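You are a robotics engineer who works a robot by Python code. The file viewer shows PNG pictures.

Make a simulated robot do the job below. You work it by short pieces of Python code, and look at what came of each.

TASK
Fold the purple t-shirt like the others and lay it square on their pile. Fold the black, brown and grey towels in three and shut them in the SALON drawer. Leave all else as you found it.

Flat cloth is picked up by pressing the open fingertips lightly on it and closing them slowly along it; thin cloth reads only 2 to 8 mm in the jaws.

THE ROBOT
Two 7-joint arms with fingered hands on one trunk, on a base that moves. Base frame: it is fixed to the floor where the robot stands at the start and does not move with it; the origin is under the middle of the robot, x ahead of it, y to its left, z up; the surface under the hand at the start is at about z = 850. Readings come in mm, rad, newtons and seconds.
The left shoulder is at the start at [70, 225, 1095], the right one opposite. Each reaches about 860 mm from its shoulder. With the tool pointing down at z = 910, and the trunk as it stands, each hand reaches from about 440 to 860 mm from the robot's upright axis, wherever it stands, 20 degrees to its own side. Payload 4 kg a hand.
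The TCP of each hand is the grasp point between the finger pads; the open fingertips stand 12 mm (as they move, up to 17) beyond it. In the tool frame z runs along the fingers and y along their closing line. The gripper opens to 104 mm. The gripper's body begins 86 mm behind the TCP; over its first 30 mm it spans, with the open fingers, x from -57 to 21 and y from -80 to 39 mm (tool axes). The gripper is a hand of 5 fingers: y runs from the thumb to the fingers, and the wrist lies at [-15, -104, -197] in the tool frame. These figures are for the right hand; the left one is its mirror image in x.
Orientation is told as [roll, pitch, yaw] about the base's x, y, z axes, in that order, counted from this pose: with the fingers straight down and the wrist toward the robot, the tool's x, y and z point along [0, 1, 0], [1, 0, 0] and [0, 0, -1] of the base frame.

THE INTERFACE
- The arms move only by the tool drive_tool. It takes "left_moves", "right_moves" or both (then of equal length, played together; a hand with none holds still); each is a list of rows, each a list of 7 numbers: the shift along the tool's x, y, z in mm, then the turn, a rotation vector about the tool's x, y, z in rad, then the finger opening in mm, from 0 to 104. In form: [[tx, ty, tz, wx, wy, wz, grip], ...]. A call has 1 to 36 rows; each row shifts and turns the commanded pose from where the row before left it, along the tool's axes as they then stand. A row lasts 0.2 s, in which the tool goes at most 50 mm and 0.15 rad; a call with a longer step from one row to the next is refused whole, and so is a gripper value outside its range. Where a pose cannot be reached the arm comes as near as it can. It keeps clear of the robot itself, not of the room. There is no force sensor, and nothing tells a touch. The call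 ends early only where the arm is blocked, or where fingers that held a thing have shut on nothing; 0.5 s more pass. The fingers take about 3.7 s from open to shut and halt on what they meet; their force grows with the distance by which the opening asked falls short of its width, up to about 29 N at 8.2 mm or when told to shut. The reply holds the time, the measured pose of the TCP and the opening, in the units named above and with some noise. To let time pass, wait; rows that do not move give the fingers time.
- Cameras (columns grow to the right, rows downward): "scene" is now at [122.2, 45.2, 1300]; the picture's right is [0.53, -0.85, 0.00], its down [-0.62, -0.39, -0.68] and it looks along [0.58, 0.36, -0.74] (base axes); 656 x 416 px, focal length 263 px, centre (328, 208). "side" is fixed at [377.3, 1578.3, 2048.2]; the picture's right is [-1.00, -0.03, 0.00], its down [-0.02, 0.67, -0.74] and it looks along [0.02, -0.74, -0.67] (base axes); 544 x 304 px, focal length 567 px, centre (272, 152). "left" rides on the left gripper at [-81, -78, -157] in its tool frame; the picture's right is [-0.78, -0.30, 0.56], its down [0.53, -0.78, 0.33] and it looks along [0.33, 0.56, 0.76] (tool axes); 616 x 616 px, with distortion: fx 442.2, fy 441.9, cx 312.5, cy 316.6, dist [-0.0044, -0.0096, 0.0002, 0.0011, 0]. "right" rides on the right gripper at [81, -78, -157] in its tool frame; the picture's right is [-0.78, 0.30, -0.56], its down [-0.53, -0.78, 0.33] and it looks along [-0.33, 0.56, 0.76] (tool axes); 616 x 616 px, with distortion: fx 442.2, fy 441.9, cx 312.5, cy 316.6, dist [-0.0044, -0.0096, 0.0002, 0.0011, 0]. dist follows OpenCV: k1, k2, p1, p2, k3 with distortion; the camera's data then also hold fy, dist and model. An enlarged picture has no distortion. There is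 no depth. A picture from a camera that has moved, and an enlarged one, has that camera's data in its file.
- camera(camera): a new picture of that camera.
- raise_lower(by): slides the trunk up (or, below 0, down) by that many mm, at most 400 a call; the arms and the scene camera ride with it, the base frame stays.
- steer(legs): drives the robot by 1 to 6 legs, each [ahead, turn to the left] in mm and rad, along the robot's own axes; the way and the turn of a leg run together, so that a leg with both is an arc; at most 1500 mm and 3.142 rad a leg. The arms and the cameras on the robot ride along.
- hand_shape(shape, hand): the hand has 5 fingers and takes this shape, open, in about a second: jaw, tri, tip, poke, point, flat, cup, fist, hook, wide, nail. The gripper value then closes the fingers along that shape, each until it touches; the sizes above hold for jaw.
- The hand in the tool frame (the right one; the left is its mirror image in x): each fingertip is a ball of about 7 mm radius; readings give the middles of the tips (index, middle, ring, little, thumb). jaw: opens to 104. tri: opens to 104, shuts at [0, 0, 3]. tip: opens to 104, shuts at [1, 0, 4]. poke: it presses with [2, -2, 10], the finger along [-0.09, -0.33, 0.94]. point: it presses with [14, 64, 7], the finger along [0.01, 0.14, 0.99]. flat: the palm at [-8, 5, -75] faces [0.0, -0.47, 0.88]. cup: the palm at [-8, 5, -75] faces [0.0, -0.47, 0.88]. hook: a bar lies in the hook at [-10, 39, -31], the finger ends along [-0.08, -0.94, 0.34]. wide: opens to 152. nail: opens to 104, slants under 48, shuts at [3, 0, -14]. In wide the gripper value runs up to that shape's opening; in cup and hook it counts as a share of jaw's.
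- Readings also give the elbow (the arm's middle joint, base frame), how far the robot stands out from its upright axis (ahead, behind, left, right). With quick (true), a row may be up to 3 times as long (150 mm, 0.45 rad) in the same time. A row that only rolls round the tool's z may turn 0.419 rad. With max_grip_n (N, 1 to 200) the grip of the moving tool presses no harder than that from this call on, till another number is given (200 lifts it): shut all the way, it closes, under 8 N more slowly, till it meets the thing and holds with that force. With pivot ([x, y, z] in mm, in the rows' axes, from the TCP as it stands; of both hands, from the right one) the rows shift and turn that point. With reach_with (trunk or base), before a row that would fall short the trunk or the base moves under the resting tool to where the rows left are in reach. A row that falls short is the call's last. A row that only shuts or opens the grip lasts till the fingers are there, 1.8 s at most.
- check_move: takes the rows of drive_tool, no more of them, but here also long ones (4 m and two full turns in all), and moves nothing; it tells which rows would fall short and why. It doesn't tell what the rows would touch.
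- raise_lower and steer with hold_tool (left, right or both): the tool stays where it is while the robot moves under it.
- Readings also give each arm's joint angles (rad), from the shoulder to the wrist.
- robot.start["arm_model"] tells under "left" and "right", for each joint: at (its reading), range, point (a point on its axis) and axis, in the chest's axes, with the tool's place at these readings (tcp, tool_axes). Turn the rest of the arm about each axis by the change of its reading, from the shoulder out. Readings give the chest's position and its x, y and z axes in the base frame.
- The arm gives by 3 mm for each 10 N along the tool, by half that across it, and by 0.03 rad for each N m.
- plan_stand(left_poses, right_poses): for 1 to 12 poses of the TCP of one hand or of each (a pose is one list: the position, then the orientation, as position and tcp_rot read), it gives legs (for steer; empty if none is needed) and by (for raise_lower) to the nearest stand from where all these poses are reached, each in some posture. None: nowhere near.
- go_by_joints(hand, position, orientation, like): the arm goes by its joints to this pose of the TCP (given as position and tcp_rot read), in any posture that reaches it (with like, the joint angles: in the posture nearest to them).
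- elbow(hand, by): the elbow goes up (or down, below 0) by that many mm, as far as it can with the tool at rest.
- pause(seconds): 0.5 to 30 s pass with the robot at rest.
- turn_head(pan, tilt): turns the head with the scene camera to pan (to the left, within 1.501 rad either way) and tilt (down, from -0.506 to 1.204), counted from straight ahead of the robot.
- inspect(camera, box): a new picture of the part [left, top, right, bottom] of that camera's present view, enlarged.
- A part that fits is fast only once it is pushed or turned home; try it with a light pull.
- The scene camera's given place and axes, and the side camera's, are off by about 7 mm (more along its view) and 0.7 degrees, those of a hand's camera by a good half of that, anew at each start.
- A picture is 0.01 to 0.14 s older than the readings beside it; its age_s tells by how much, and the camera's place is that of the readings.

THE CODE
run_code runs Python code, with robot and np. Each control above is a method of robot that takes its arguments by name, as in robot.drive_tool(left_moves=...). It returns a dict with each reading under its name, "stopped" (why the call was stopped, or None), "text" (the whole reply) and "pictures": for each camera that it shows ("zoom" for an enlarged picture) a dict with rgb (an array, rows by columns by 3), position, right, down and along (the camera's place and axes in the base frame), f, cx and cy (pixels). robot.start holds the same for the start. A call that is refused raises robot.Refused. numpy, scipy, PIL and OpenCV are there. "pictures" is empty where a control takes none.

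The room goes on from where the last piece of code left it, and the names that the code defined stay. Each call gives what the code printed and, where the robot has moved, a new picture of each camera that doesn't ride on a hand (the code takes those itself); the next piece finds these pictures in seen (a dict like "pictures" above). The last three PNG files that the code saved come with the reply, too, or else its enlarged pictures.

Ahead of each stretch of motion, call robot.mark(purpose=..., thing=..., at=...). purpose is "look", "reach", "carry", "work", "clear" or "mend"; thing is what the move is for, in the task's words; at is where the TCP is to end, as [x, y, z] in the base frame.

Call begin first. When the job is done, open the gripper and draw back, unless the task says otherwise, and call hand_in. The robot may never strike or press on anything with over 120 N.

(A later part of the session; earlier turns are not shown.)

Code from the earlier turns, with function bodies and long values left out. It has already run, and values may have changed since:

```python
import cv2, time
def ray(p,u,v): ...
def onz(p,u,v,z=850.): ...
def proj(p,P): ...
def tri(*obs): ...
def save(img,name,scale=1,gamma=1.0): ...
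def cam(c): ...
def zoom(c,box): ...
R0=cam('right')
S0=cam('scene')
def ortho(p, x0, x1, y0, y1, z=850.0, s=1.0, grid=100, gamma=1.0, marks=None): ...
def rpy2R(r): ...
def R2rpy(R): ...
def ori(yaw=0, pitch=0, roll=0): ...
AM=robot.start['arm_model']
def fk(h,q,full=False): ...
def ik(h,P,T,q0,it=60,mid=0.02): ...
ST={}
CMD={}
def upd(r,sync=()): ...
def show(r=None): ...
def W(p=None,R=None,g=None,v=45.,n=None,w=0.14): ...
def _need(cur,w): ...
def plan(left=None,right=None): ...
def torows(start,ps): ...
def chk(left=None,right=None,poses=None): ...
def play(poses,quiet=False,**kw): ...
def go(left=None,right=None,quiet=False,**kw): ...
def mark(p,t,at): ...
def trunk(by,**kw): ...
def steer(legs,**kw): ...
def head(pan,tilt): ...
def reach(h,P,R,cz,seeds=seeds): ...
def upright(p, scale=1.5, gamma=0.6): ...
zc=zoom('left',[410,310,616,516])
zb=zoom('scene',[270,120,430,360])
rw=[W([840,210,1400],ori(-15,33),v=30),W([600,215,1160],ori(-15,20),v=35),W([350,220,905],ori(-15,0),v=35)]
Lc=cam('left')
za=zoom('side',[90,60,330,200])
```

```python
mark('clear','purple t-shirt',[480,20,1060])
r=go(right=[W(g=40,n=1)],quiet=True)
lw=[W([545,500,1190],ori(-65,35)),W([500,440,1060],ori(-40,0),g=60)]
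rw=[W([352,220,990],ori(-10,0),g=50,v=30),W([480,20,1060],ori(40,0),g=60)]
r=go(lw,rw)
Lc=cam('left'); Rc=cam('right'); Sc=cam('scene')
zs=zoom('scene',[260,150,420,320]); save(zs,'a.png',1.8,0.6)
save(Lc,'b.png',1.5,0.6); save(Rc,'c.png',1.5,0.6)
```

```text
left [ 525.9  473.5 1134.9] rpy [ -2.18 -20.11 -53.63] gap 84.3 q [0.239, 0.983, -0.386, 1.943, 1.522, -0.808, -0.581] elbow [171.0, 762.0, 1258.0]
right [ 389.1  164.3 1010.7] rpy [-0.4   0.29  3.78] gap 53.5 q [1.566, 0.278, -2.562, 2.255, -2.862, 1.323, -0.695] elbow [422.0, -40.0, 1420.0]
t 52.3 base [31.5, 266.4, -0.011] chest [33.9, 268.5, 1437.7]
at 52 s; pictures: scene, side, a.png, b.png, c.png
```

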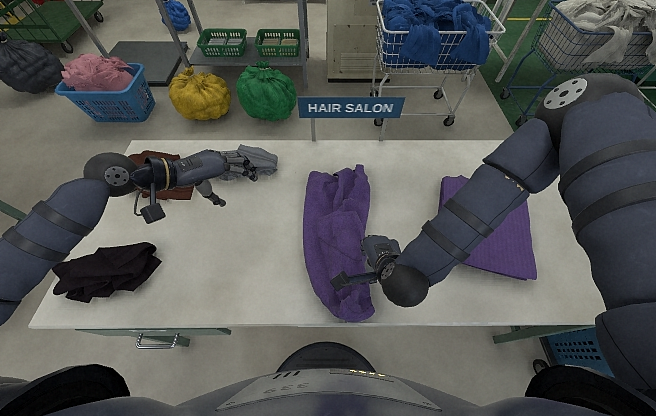

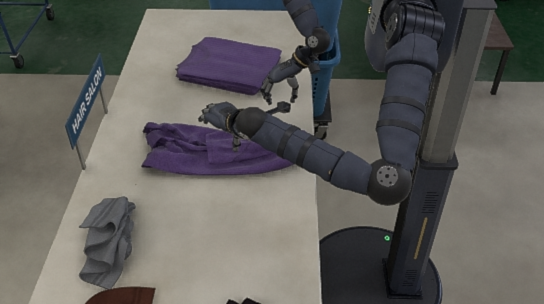

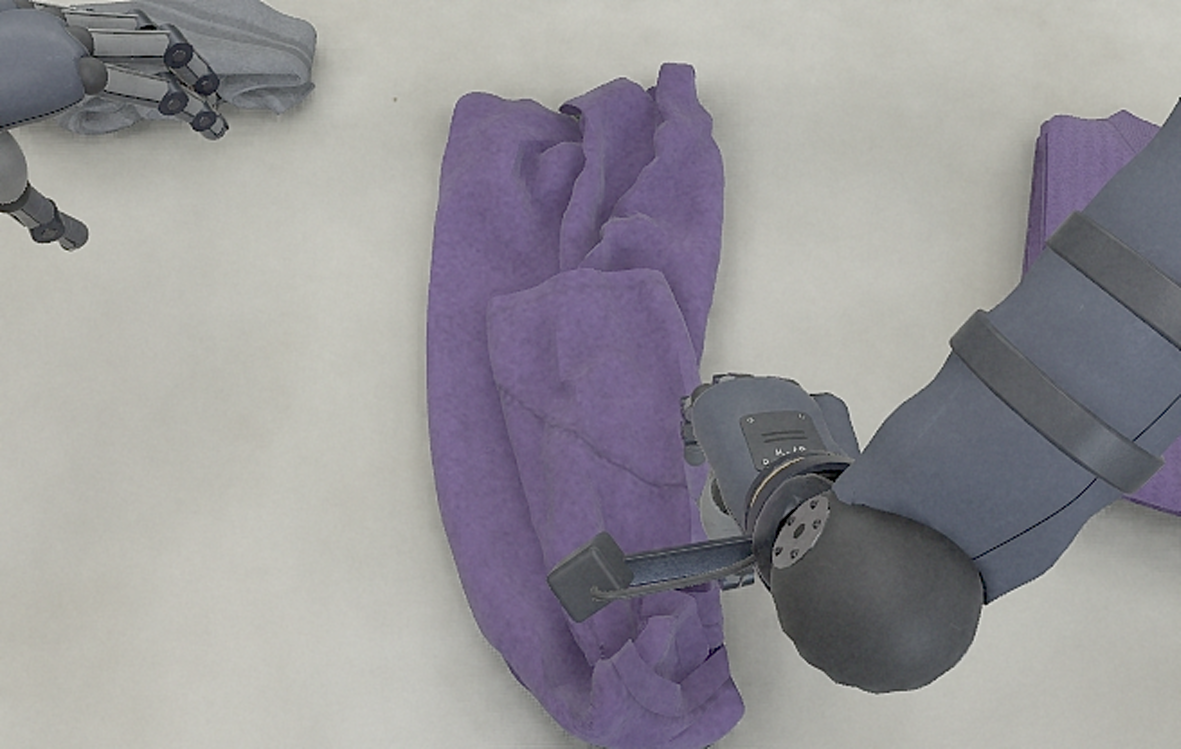

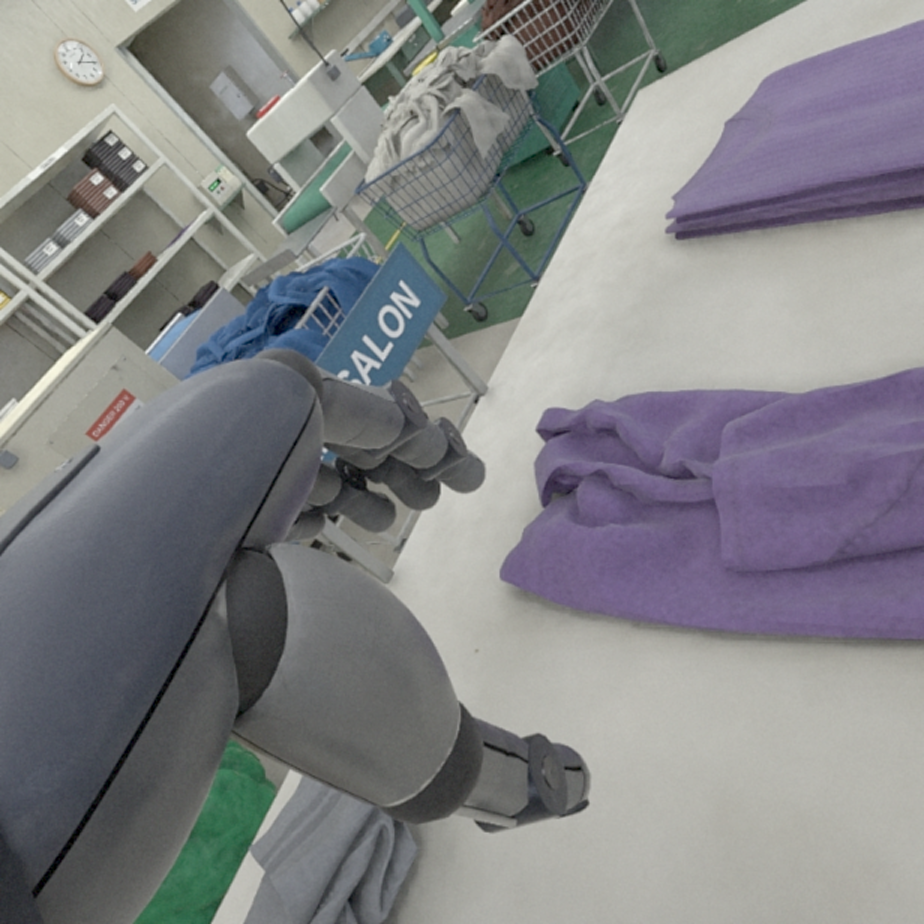

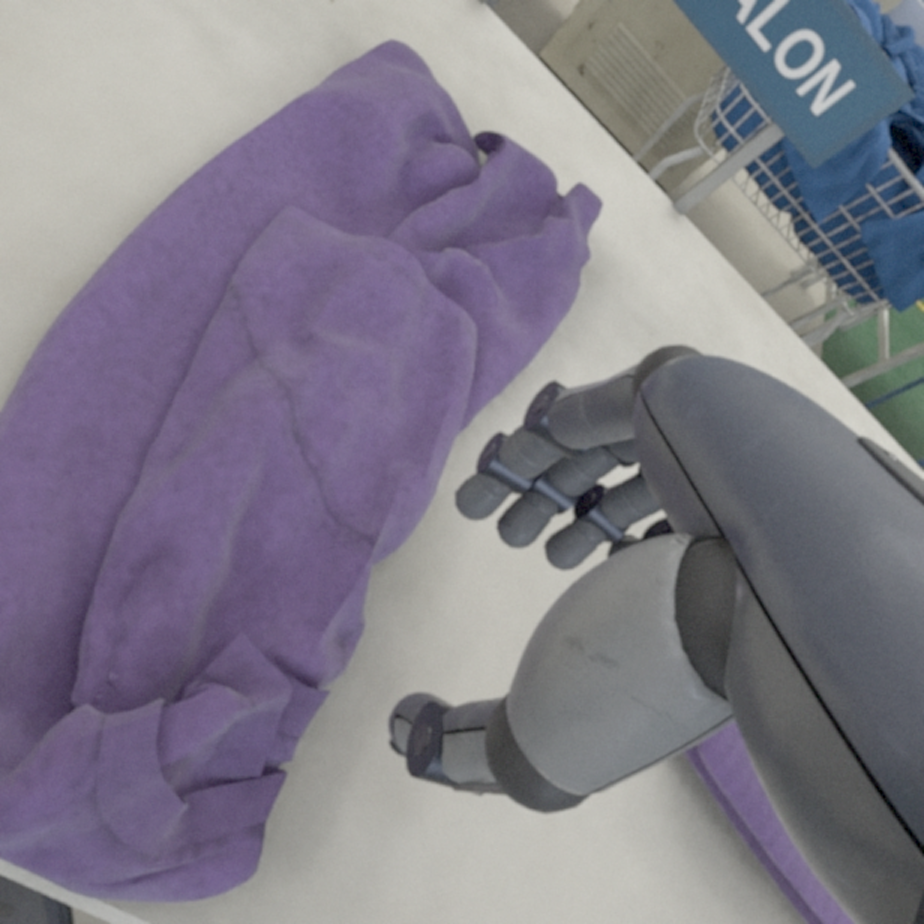

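```python
print(r['text'])
def base_T():
    c=np.array(ST['chest position']); A=np.array(ST['chest axes']).T; return c,A
def ikw(h,P,R,q0,**k):
    c,A=base_T(); return ik(h,A.T@(np.array(P,float)-c),A.T@R,q0,**k)
def margin(h,q):
    rg=np.array(AM[h]['range']); return np.minimum(q-rg[:,0],rg[:,1]-q).min()
def sols(h,P,R,n=25,seed=0):
    rng=np.random.default_rng(seed); rg=np.array(AM[h]['range']); out=[]; c,A=base_T()
    for i in range(n):
        q,e,a=ikw(h,P,R,rg[:,0]+(rg[:,1]-rg[:,0])*(0.15+0.7*rng.random(7)))
        if e<3 and a<0.02 and all(np.abs(q-o).max()>0.3 for o in out): out.append(q)
    for q in sorted(out,key=lambda q:-margin(h,q)): print(q,'m',round(margin(h,q),2),'elbow',(A@fk(h,q,True)[2][3]+c).round())
    return out
s=sols('right',[480,20,1060],ori(40,0))
print(); s=sols('right',[520,150,870],ori(60,0))
print(); s=sols('right',[520,-50,1450],ori(30,30))
```

```text
clock: 52.3
left_position: [525.9, 473.5, 1134.9]
left_tcp_rot: [-0.038, -0.351, -0.936]
left_finger_gap: 84.3
left_shape: jaw
left_fingertips: [[-5.9, 46.4, 5.0], [11.3, 50.1, 3.6], [28.0, 51.6, -0.1], [42.5, 50.8, -16.1], [0.3, -43.3, 4.0]]
left_joint angles: [0.239, 0.983, -0.386, 1.943, 1.522, -0.808, -0.581]
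left_elbow: [171.0, 762.0, 1258.0]
right_position: [389.1, 164.3, 1010.7]
right_tcp_rot: [-0.007, 0.005, 0.066]
right_finger_gap: 53.5
right_shape: jaw
right_fingertips: [[5.8, 34.3, 4.2], [-10.5, 34.4, 3.5], [-28.1, 34.7, 0.3], [-42.6, 36.6, -11.7], [-0.5, -34.9, 2.5]]
right_joint angles: [1.566, 0.278, -2.562, 2.255, -2.862, 1.323, -0.695]
right_elbow: [422.0, -40.0, 1420.0]
right hand out of reach, approached as far as the arm can: row 6 (row 6: joint 3, 5 at its end (1 is at the shoulder); short by 36.0 mm and 0.122 rad)
left joints allow a turn about the tool's z of: [2.967, -1.92]
right joints allow a turn about the tool's z of: [5.585, 0.0]
trunk travel left (down, up): [-930.0, 10.0]
robot x, y, heading: [31.5, 266.4, -0.011]
stands out: [560.0, 270.0, 580.0, 380.0]
chest position: [33.9, 268.5, 1437.7]
chest axes: [[1.0, -0.0085, 0.0], [0.0085, 1.0, -0.0001], [0.0, 0.0001, 1.0]]
head pan, tilt: [0.0, 1.002]
[ 0.01  0.57 -0.05  2.04  0.86 -1.35 -0.38] m 0.48 elbow [ 125. -133. 1159.]
[ 0.09  0.87 -0.31  2.04  0.97 -1.09 -0.17] m 0.48 elbow [ 138. -205. 1222.]
[ 1.49  1.2  -2.11  2.03  0.92 -0.44  0.48] m 0.46 elbow [ 235. -259. 1417.]
[ 1.72  1.12 -2.4   2.03 -2.36  0.34 -2.45] m 0.17 elbow [ 255. -250. 1447.]

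[ 0.25  0.32 -0.52  1.32  0.89 -0.93 -0.86] m 0.73 elbow [ 197.  -54. 1136.]
[ 0.49  0.54 -1.04  1.32 -2.02  0.65  2.52] m 0.48 elbow [ 246. -114. 1185.]
[ 1.19  0.49 -2.27  1.32 -2.49  0.02 -2.43] m 0.29 elbow [ 373. -101. 1315.]
[ 1.19  0.49 -2.27  1.32  0.63 -0.02  0.73] m 0.29 elbow [ 373. -101. 1315.]
[ 1.2   0.48 -2.29  1.32  0.1  -0.01  1.27] m 0.28 elbow [ 375. -100. 1317.]
[ 1.2   0.48 -2.3   1.32 -0.38 -0.01  1.76] m 0.27 elbow [ 376.  -99. 1318.]

[ 0.1   1.51  0.4   2.1   1.74 -0.86  0.04] m 0.42 elbow [ 119. -287. 1429.]
[ 0.53  1.19  0.18  2.1   1.55 -1.21  0.07] m 0.42 elbow [ 177. -266. 1345.]
[ 0.44  1.86 -0.17  2.1   2.08 -0.52 -0.15] m 0.42 elbow [  79. -275. 1527.]
[ 0.23  2.32 -0.29  2.1   0.36  0.31  1.76] m 0.25 elbow [  69. -203. 1656.]
[ 0.38  1.97 -0.18  2.1  -0.87  0.42  2.84] m 0.16 elbow [  71. -263. 1561.]
[ 0.17  2.44 -0.33  2.1   0.75  0.38  1.41] m 0.13 elbow [  76. -175. 1685.]
at 52 s; pictures: none, as the robot has not moved
```

```python
lib2=r'''
def play(poses,quiet=False,**kw):
    n=len(next(iter(poses.values()))); i=0
    while i<n:
        k=min(36,n-i)
        r=robot.drive_tool(**{h+'_moves':torows(CMD[h],poses[h][i:i+k]) for h in poses},**kw)
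        for h in poses: CMD[h]=list(poses[h][i+k-1])
        odd=[l for l in r['text'].split('\n') if not l.startswith(('clock','left_','right_','left joints','right joints','trunk travel','robot x','stands out','chest ','head pan'))]
        bad=bool(r.get('stopped')) or any('out of reach' in l or 'blocked' in l for l in odd)
        if odd: print('NOTE:',odd)
        upd(r,sync=list(poses) if bad else ())
        r['bad']=bad
        if bad: break
        i+=k
    if not quiet or bad: show(r)
    return r
def byj(h,P,R,like=None):
    kw={} if like is None else dict(like=[float(x) for x in like])
    r=robot.go_by_joints(hand=h,position=[float(x) for x in P],orientation=[float(x) for x in R2rpy(R)],**kw); upd(r,sync=(h,)); show(r); return r
'''
exec(lib2)
CMD['left'][2]=84; CMD['right'][2]=54
mark('reach','purple t-shirt sleeve',[500,20,1060])
r=byj('right',[500,20,1060],ori(60,0),[0.09,0.7,-0.31,2.0,0.9,-1.09,-0.4])
Rc=cam('right'); Sc=cam('scene')
zs=zoom('scene',[290,200,400,330]); save(zs,'a.png',2,0.6)
save(Rc,'c.png',1.5,0.6)
```

```text
left [ 526.3  472.8 1134.5] rpy [ -2.18 -20.23 -53.69] gap 84.8 q [0.243, 0.983, -0.384, 1.946, 1.522, -0.81, -0.578] elbow [172.0, 762.0, 1256.0]
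right [ 500.3   20.1 1060.4] rpy [-0.11 -0.11 60.1 ] gap 53.7 q [0.197, 0.677, -0.19, 1.848, 1.15, -1.36, -0.709] elbow [170.0, -162.0, 1184.0]
t 58.1 base [31.5, 266.4, -0.011] chest [34.1, 268.3, 1435.1]
at 58 s; pictures: scene, side, a.png, c.png
```

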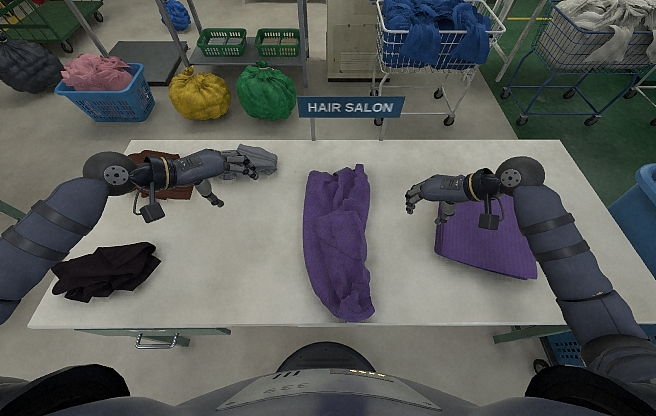

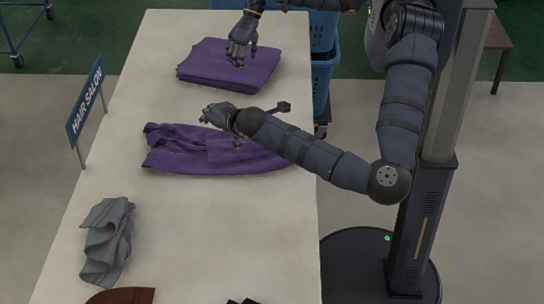

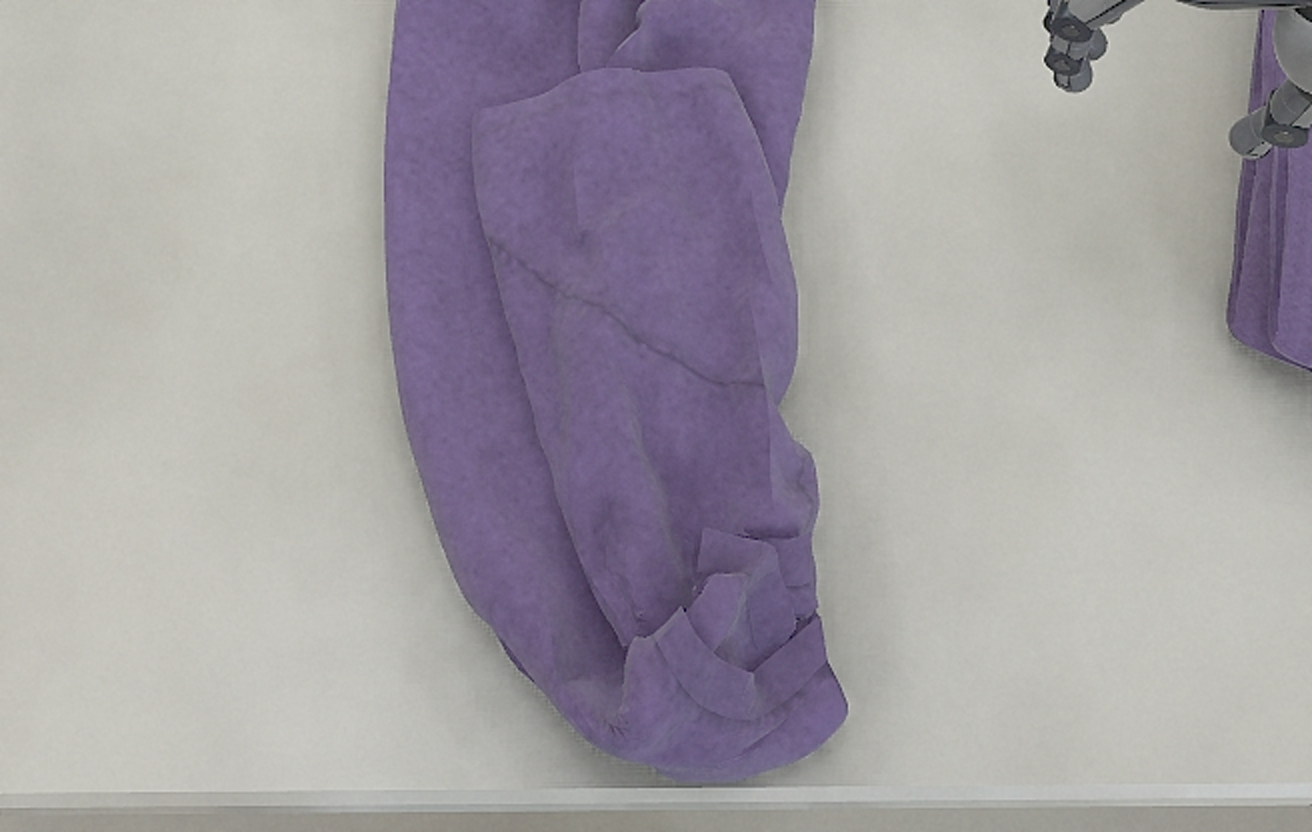

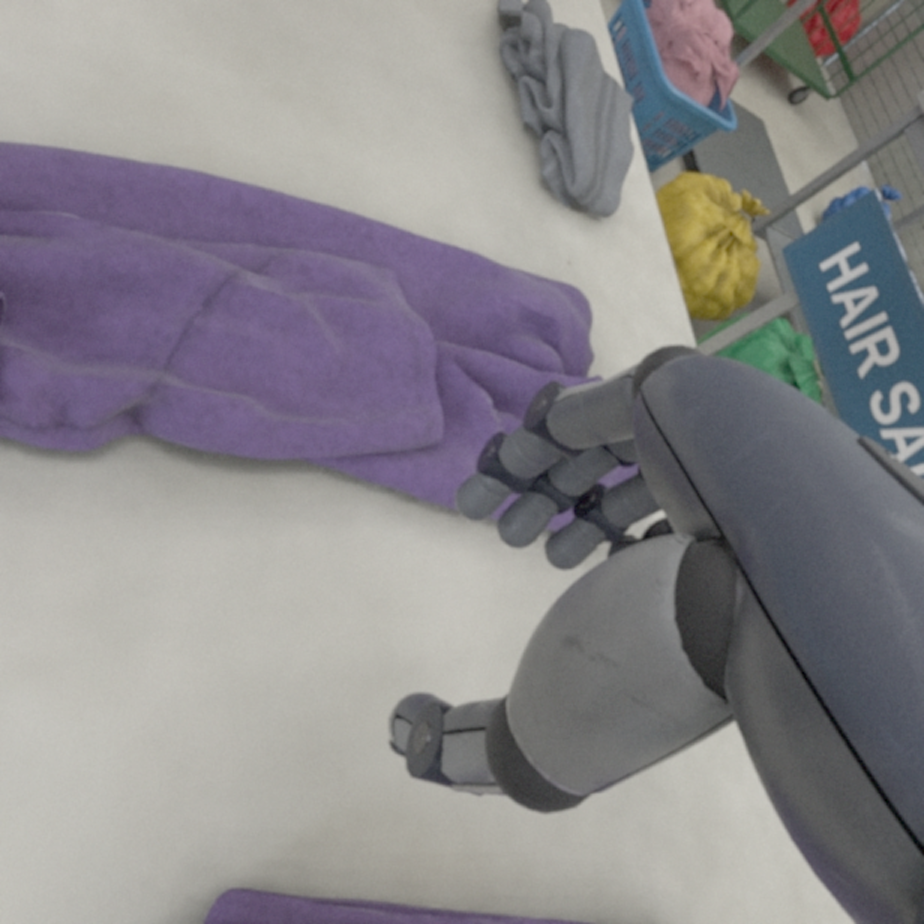

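```python
print('shoulder',tri((zs,765/2,385/2),(Rc,165/1.5,375/1.5)))
print('tip',tri((zs,728/2,70/2),(Rc,443/1.5,442/1.5)))
print('underarm',tri((zs,492/2,238/2),(Rc,240/1.5,272/1.5)))
print('cuff low',tri((zs,480/2,108/2),(Rc,392/1.5,270/1.5)))
zr=zoom('right',[0,150,200,350]); save(zr,'a.png',1.5,0.6)
zr2=zoom('right',[150,150,350,350]); save(zr2,'b.png',1.5,0.6)
save(ortho(Sc,250,1000,-100,500,z=870,s=1.4,grid=50,gamma=0.6),'c.png')
```

```text
shoulder (array([448.37, 165.13, 891.2 ]), [3.2, 3.2])
tip (array([639.57, 165.04, 856.68]), [1.9, 1.9])
underarm (array([524.41, 287.62, 843.14]), [18.8, 18.8])
cuff low (array([612.05, 298.45, 861.47]), [0.1, 0.1])
at 58 s; pictures: a.png, b.png, c.png
```

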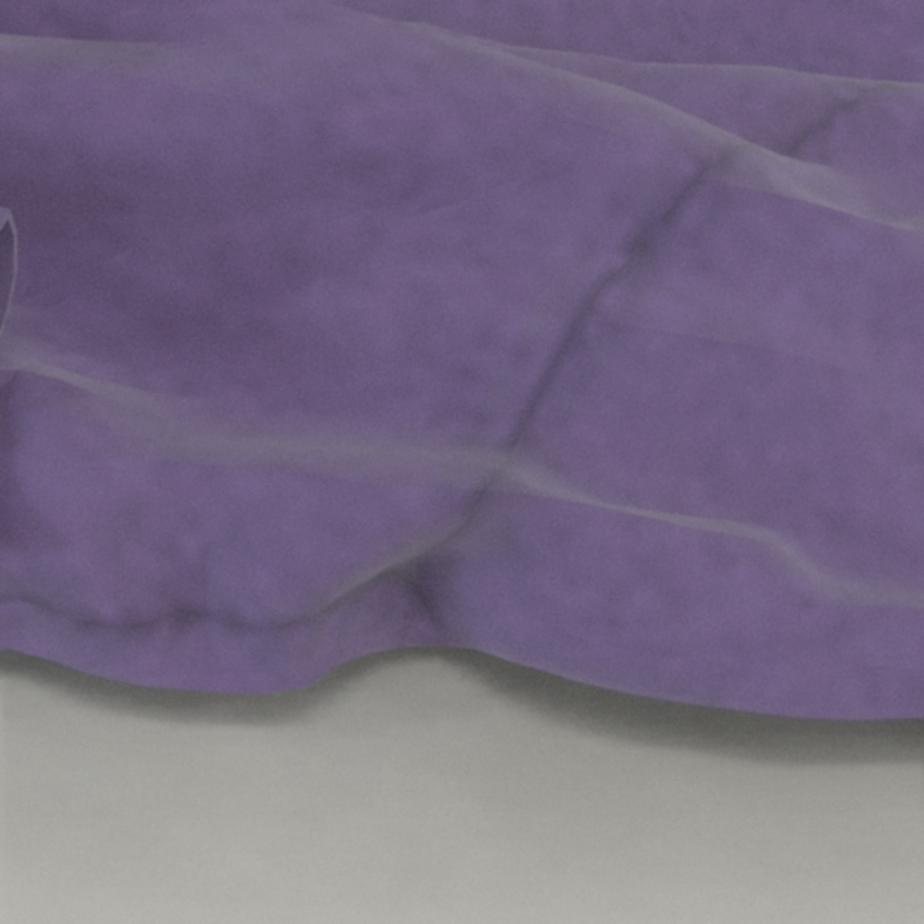

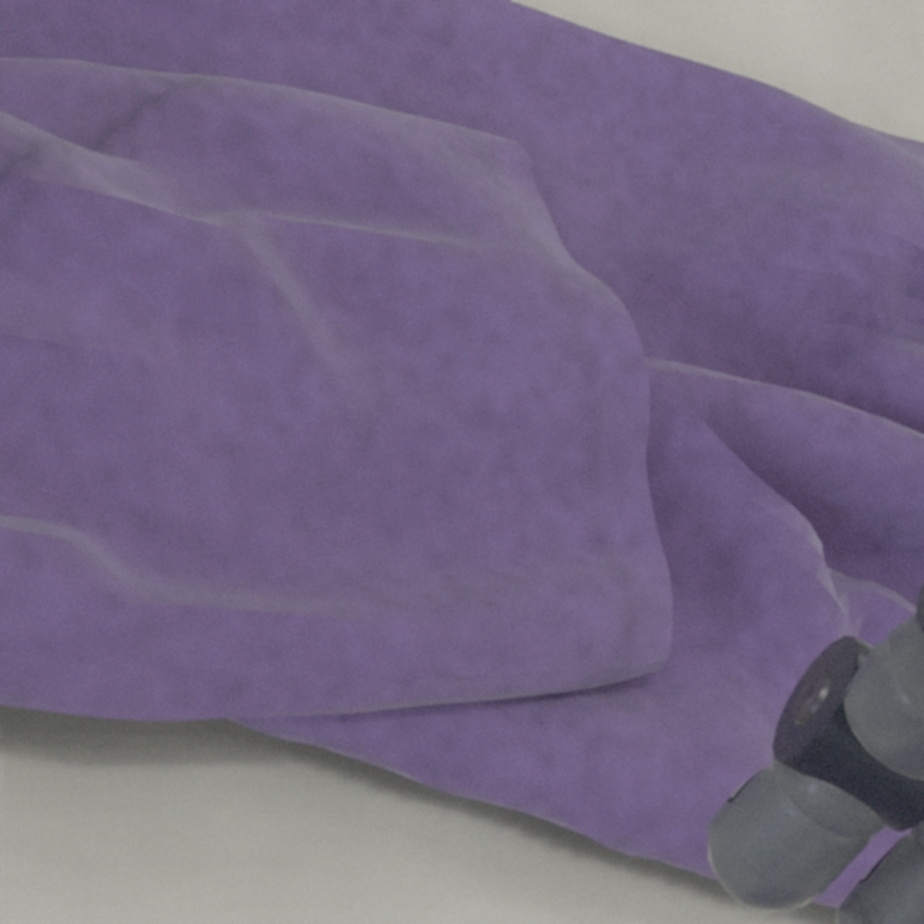

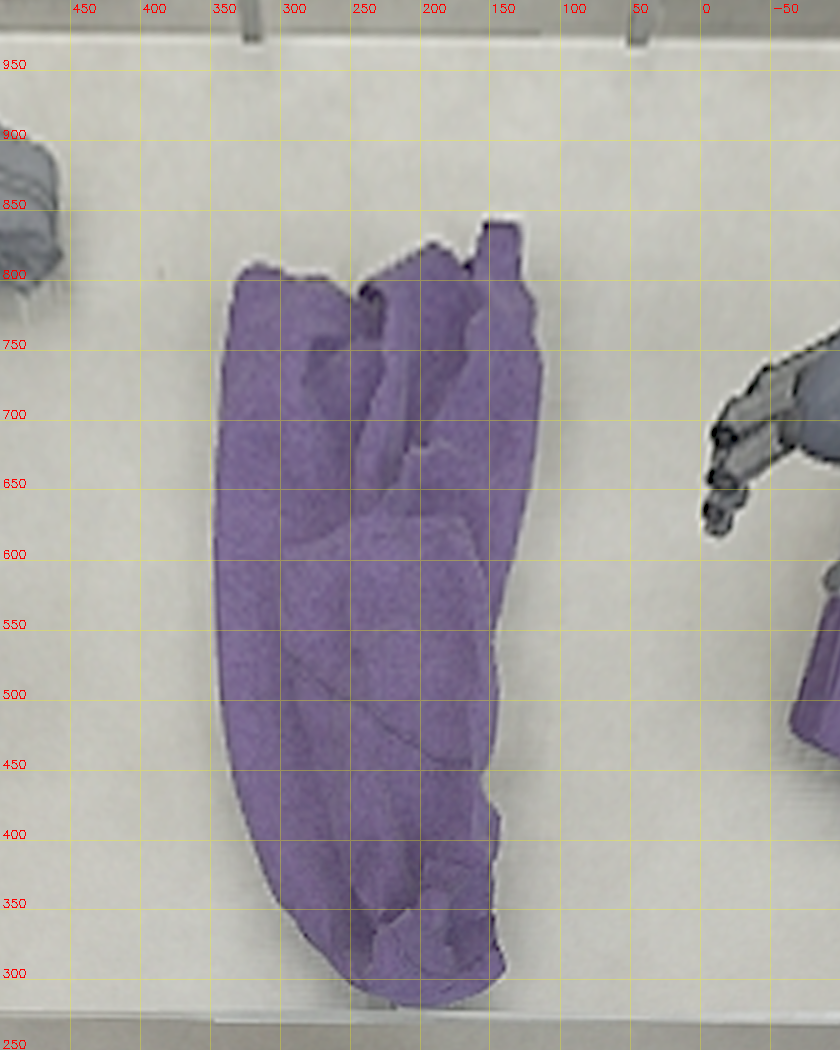

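```python
mark('reach','purple t-shirt shoulder',[440,168,882])
lw=[W([445,200,985],ori(-85,0),g=45),W([440,168,935],ori(-88,0),g=45,v=30)]
chk(lw+[W([440,168,882])])
r=go(lw)
Lc=cam('left'); save(Lc,'a.png',1.5,0.6)
Rc2=cam('right'); save(Rc2,'b.png',1.5,0.6)
```

```text
check 12 rows: every row is in reach
left fingertips at the last pose, as now bent (base frame): [[436.0, 118.0, 877.0], [453.0, 118.0, 877.0], [469.0, 118.0, 881.0], [485.0, 119.0, 897.0], [438.0, 218.0, 878.0]]
left [441.  167.5 934.3] rpy [ -0.11   0.   -87.72] gap 45.1 q [0.525, 0.171, -1.096, 1.428, 0.904, -0.998, -0.63] elbow [279.0, 530.1, 1156.0]
right [ 500.6   19.5 1060.1] rpy [-0.11  0.   60.1 ] gap 53.7 q [0.197, 0.677, -0.192, 1.847, 1.15, -1.36, -0.709] elbow [171.0, -162.0, 1185.0]
t 61.0 base [31.5, 266.4, -0.011] chest [34.2, 267.9, 1435.2]
at 61 s; pictures: scene, side, a.png, b.png
```

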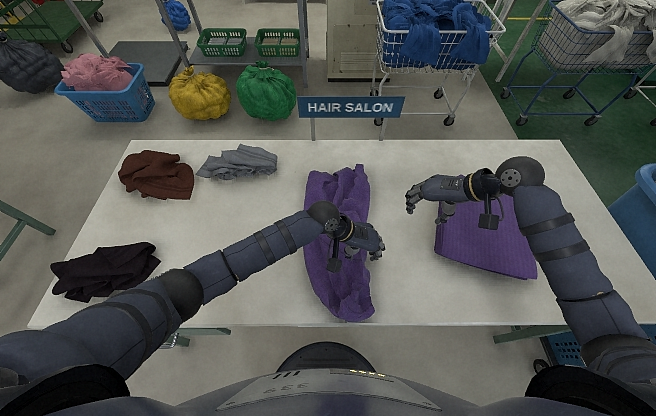

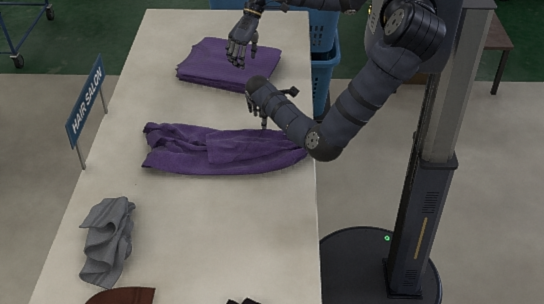

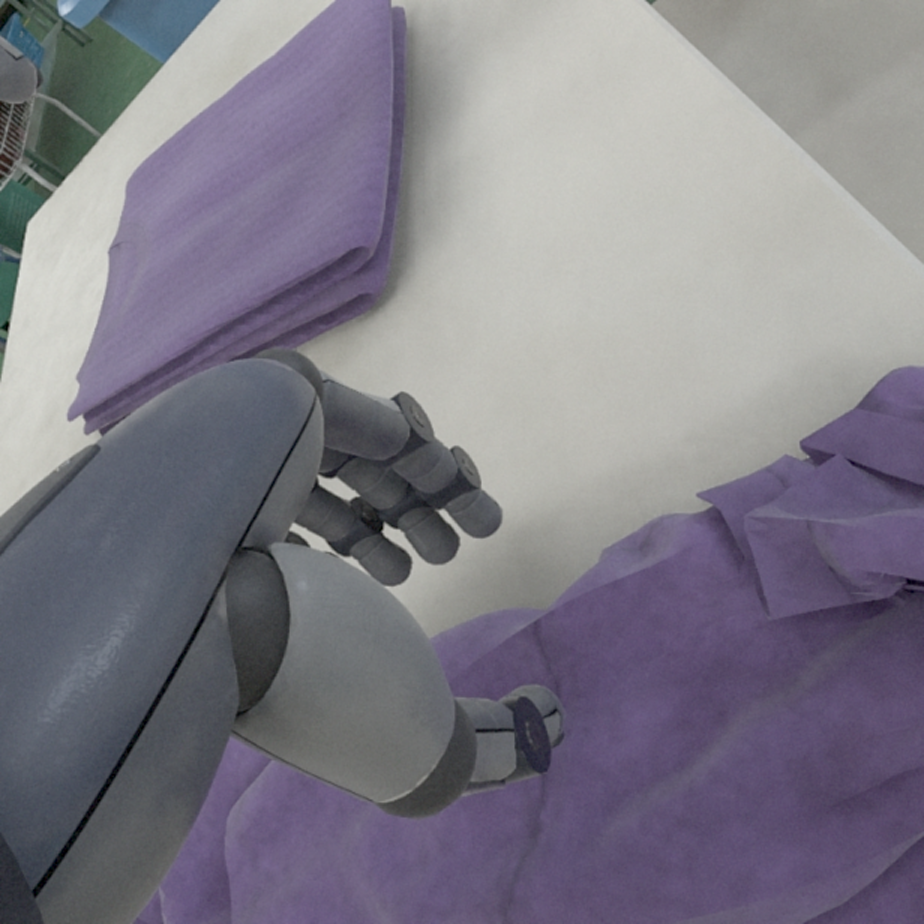

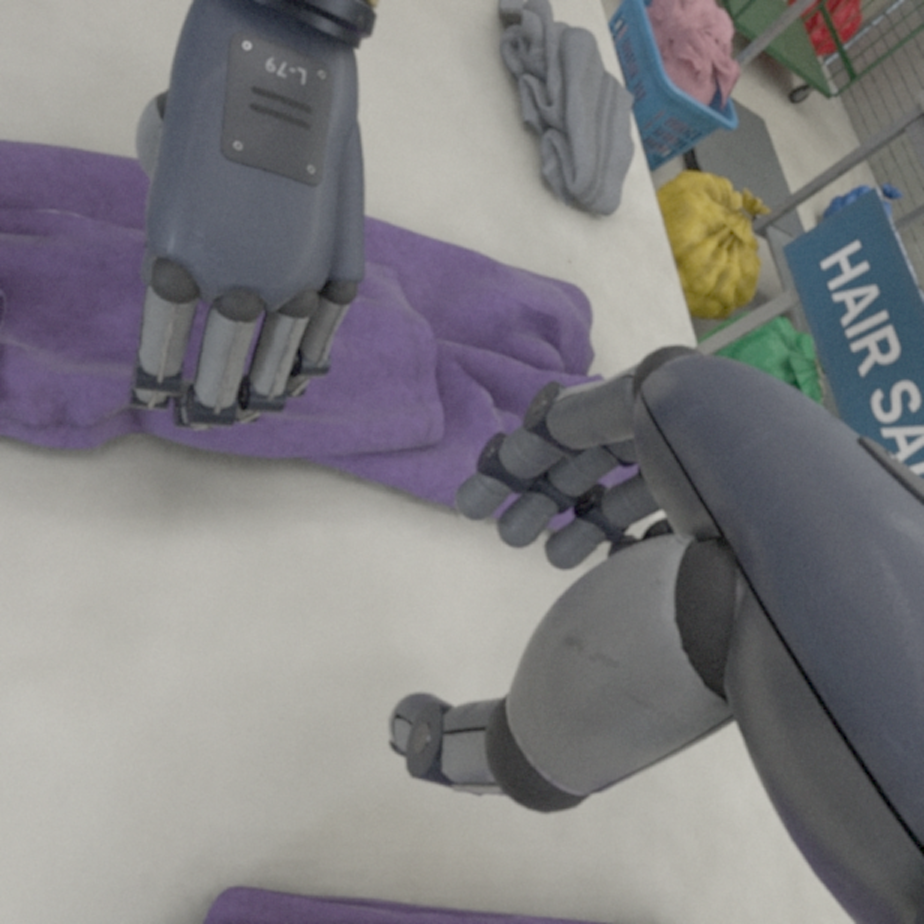

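```python
print('shoulder',tri((zs,765/2,385/2),(Rc,165/1.5,375/1.5),(Lc,538/1.5,622/1.5)))
print('shoulder LR',tri((Rc,165/1.5,375/1.5),(Lc,538/1.5,622/1.5)))
print('collar corner',tri((zs,705/2,528/2),(Lc,769/1.5,617/1.5)))
print('pile corner',tri((S0,487,273),(R0,236,530),(Lc,378/1.5,297/1.5)))
PILE_L=Lc
zl=zoom('left',[300,320,500,520]); save(zl,'a.png',1.5,0.6)
```

```text
shoulder (array([447.35, 165.35, 889.3 ]), [1.9, 4.7, 3.0])
shoulder LR (array([448.15, 166.1 , 889.12]), [3.8, 3.8])
collar corner (array([375.76, 197.46, 901.48]), [0.7, 0.7])
pile corner (array([486.86, -78.59, 854.23]), [1.2, 4.3, 3.5])
at 61 s; pictures: a.png
```

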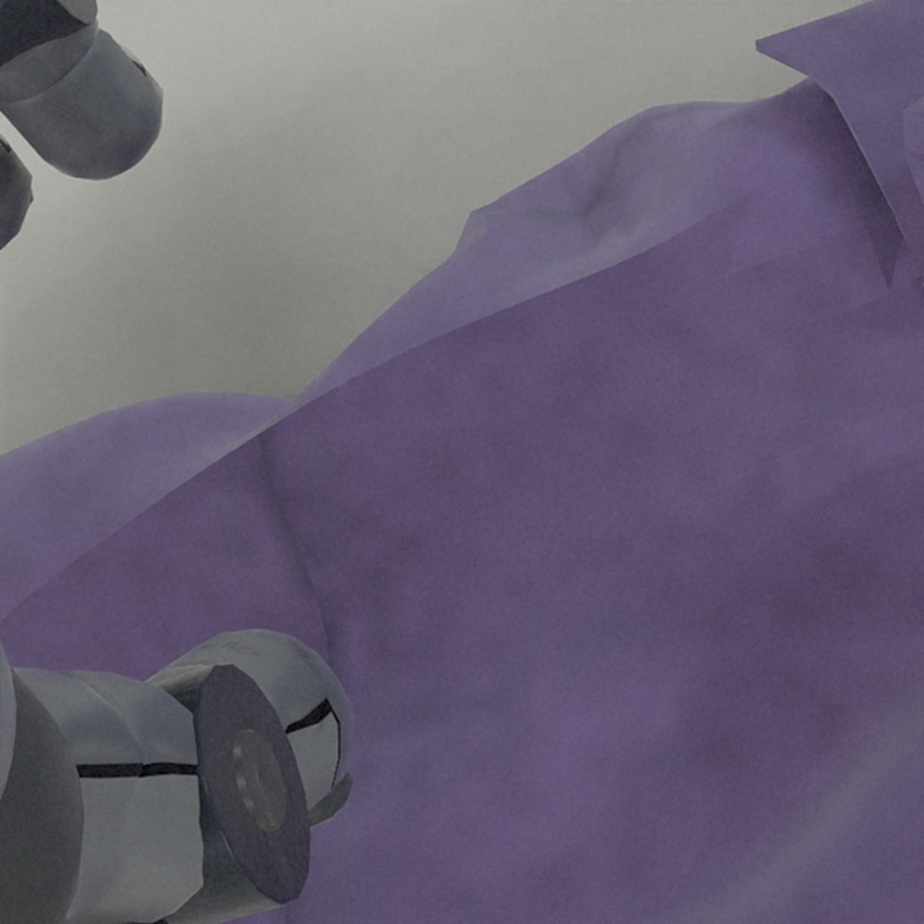

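```python
r=go([W([436,161,877],v=20)],quiet=True)
r=go([W(g=0,n=1),W(n=1)])
save(cam('left'),'a.png',1.5,0.6)
mark('work','purple t-shirt',[430,330,1010])
r=go([W([436,190,940],ori(-85,0),v=25),W([430,330,1010],ori(-55,0),v=30)])
Rc=cam('right'); save(Rc,'b.png',1.5,0.6)
zs=zoom('scene',[270,170,410,330]); save(zs,'c.png',1.8,0.6)
```

```text
left [436.7 161.2 876.6] rpy [ -0.11   0.   -87.72] gap 0.0 q [0.489, 0.11, -1.117, 1.229, 0.927, -0.867, -0.757] elbow [269.0, 509.0, 1148.0]
right [ 500.5   19.6 1060.2] rpy [-0.23  0.   60.1 ] gap 53.7 q [0.199, 0.677, -0.192, 1.847, 1.15, -1.36, -0.709] elbow [171.0, -162.0, 1185.0]
t 64.6 base [31.5, 266.4, -0.011] chest [34.1, 268.1, 1435.2]
left [ 430.3  329.7 1010.6] rpy [ -0.23   0.   -54.89] gap 0.0 q [0.264, 0.606, -0.812, 2.058, 0.625, -1.103, -0.012] elbow [193.0, 668.0, 1169.0]
right [ 500.7   19.4 1060. ] rpy [-0.11  0.   60.1 ] gap 53.7 q [0.199, 0.677, -0.192, 1.847, 1.15, -1.36, -0.709] elbow [171.0, -162.0, 1185.0]
t 67.0 base [31.5, 266.4, -0.011] chest [34.4, 267.8, 1435.2]
at 68 s; pictures: scene, side, a.png, b.png, c.png
```

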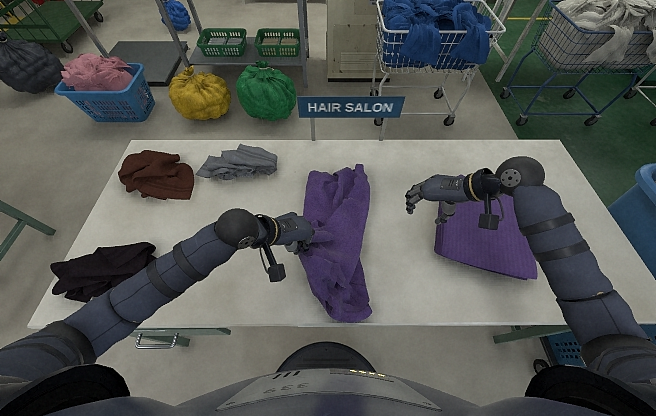

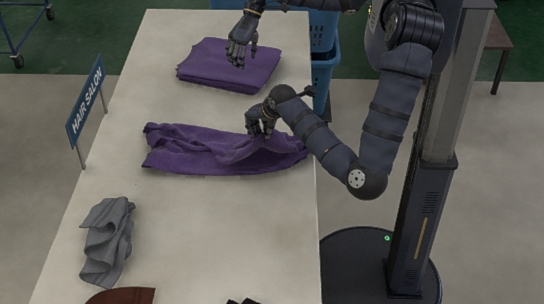

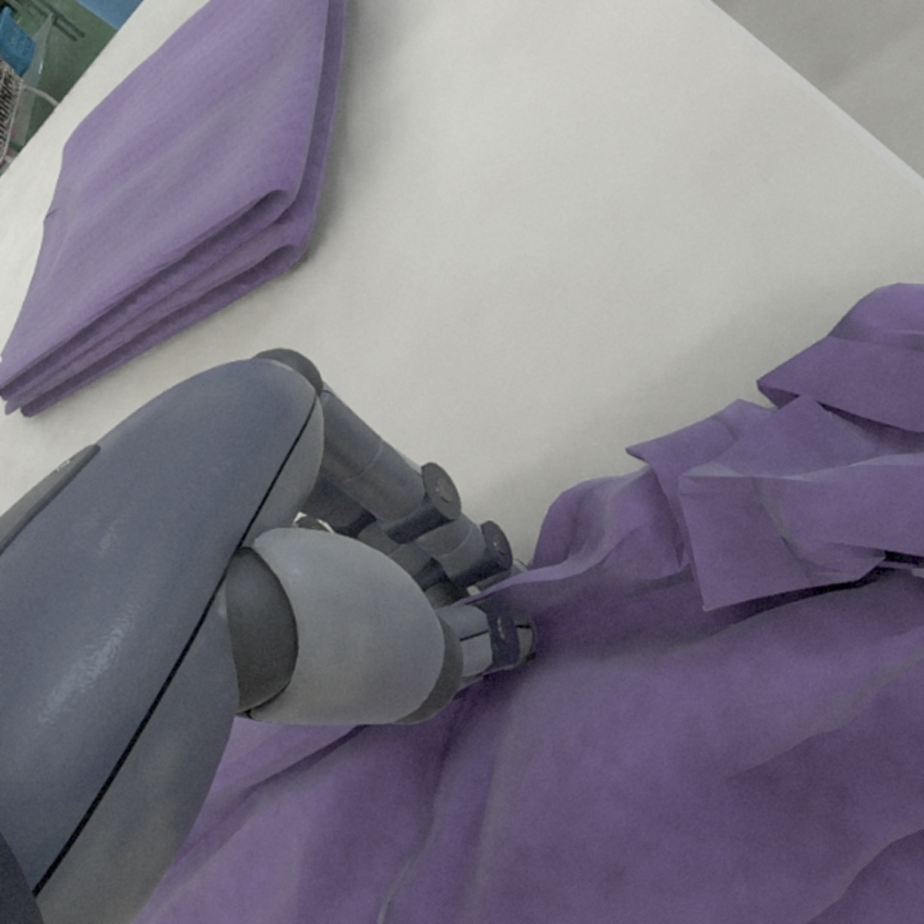

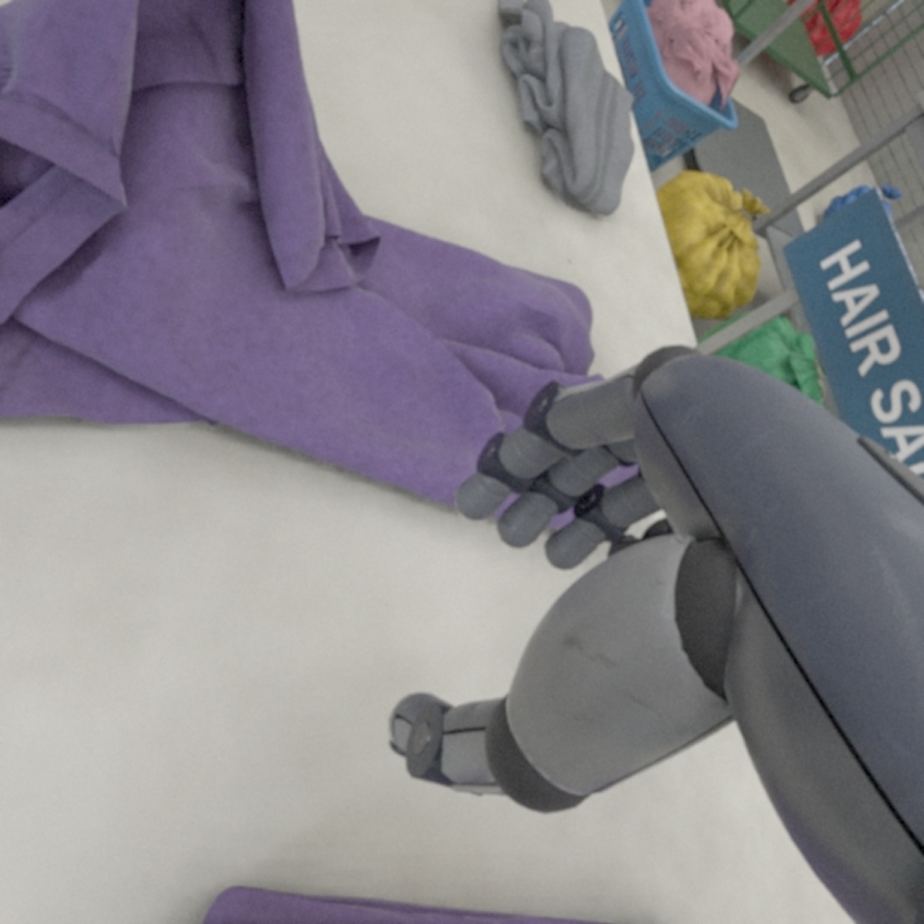

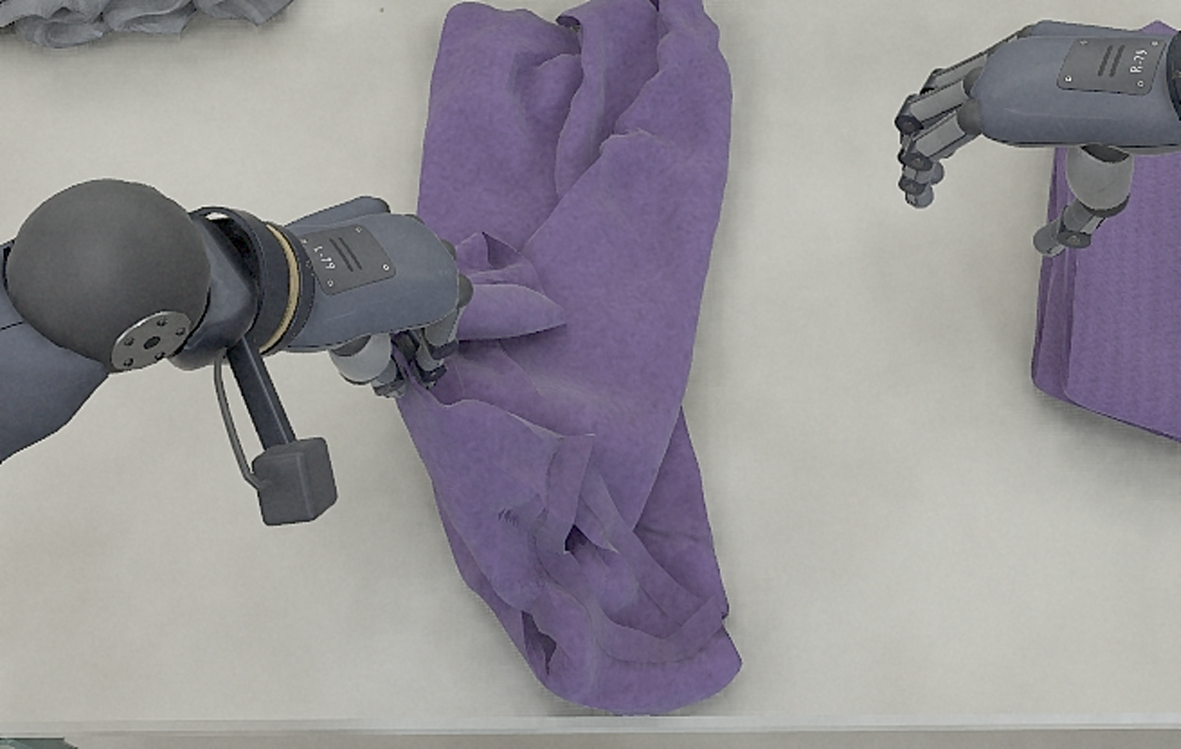

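```python
zs2=zoom('scene',[325,240,390,325]); save(zs2,'a.png',2,0.6)
zr=zoom('right',[0,140,200,340]); save(zr,'b.png',1.5,0.6)
Lc=cam('left'); save(Lc,'c.png',1.5,0.6)
```

```text
at 68 s; pictures: a.png, b.png, c.png
```

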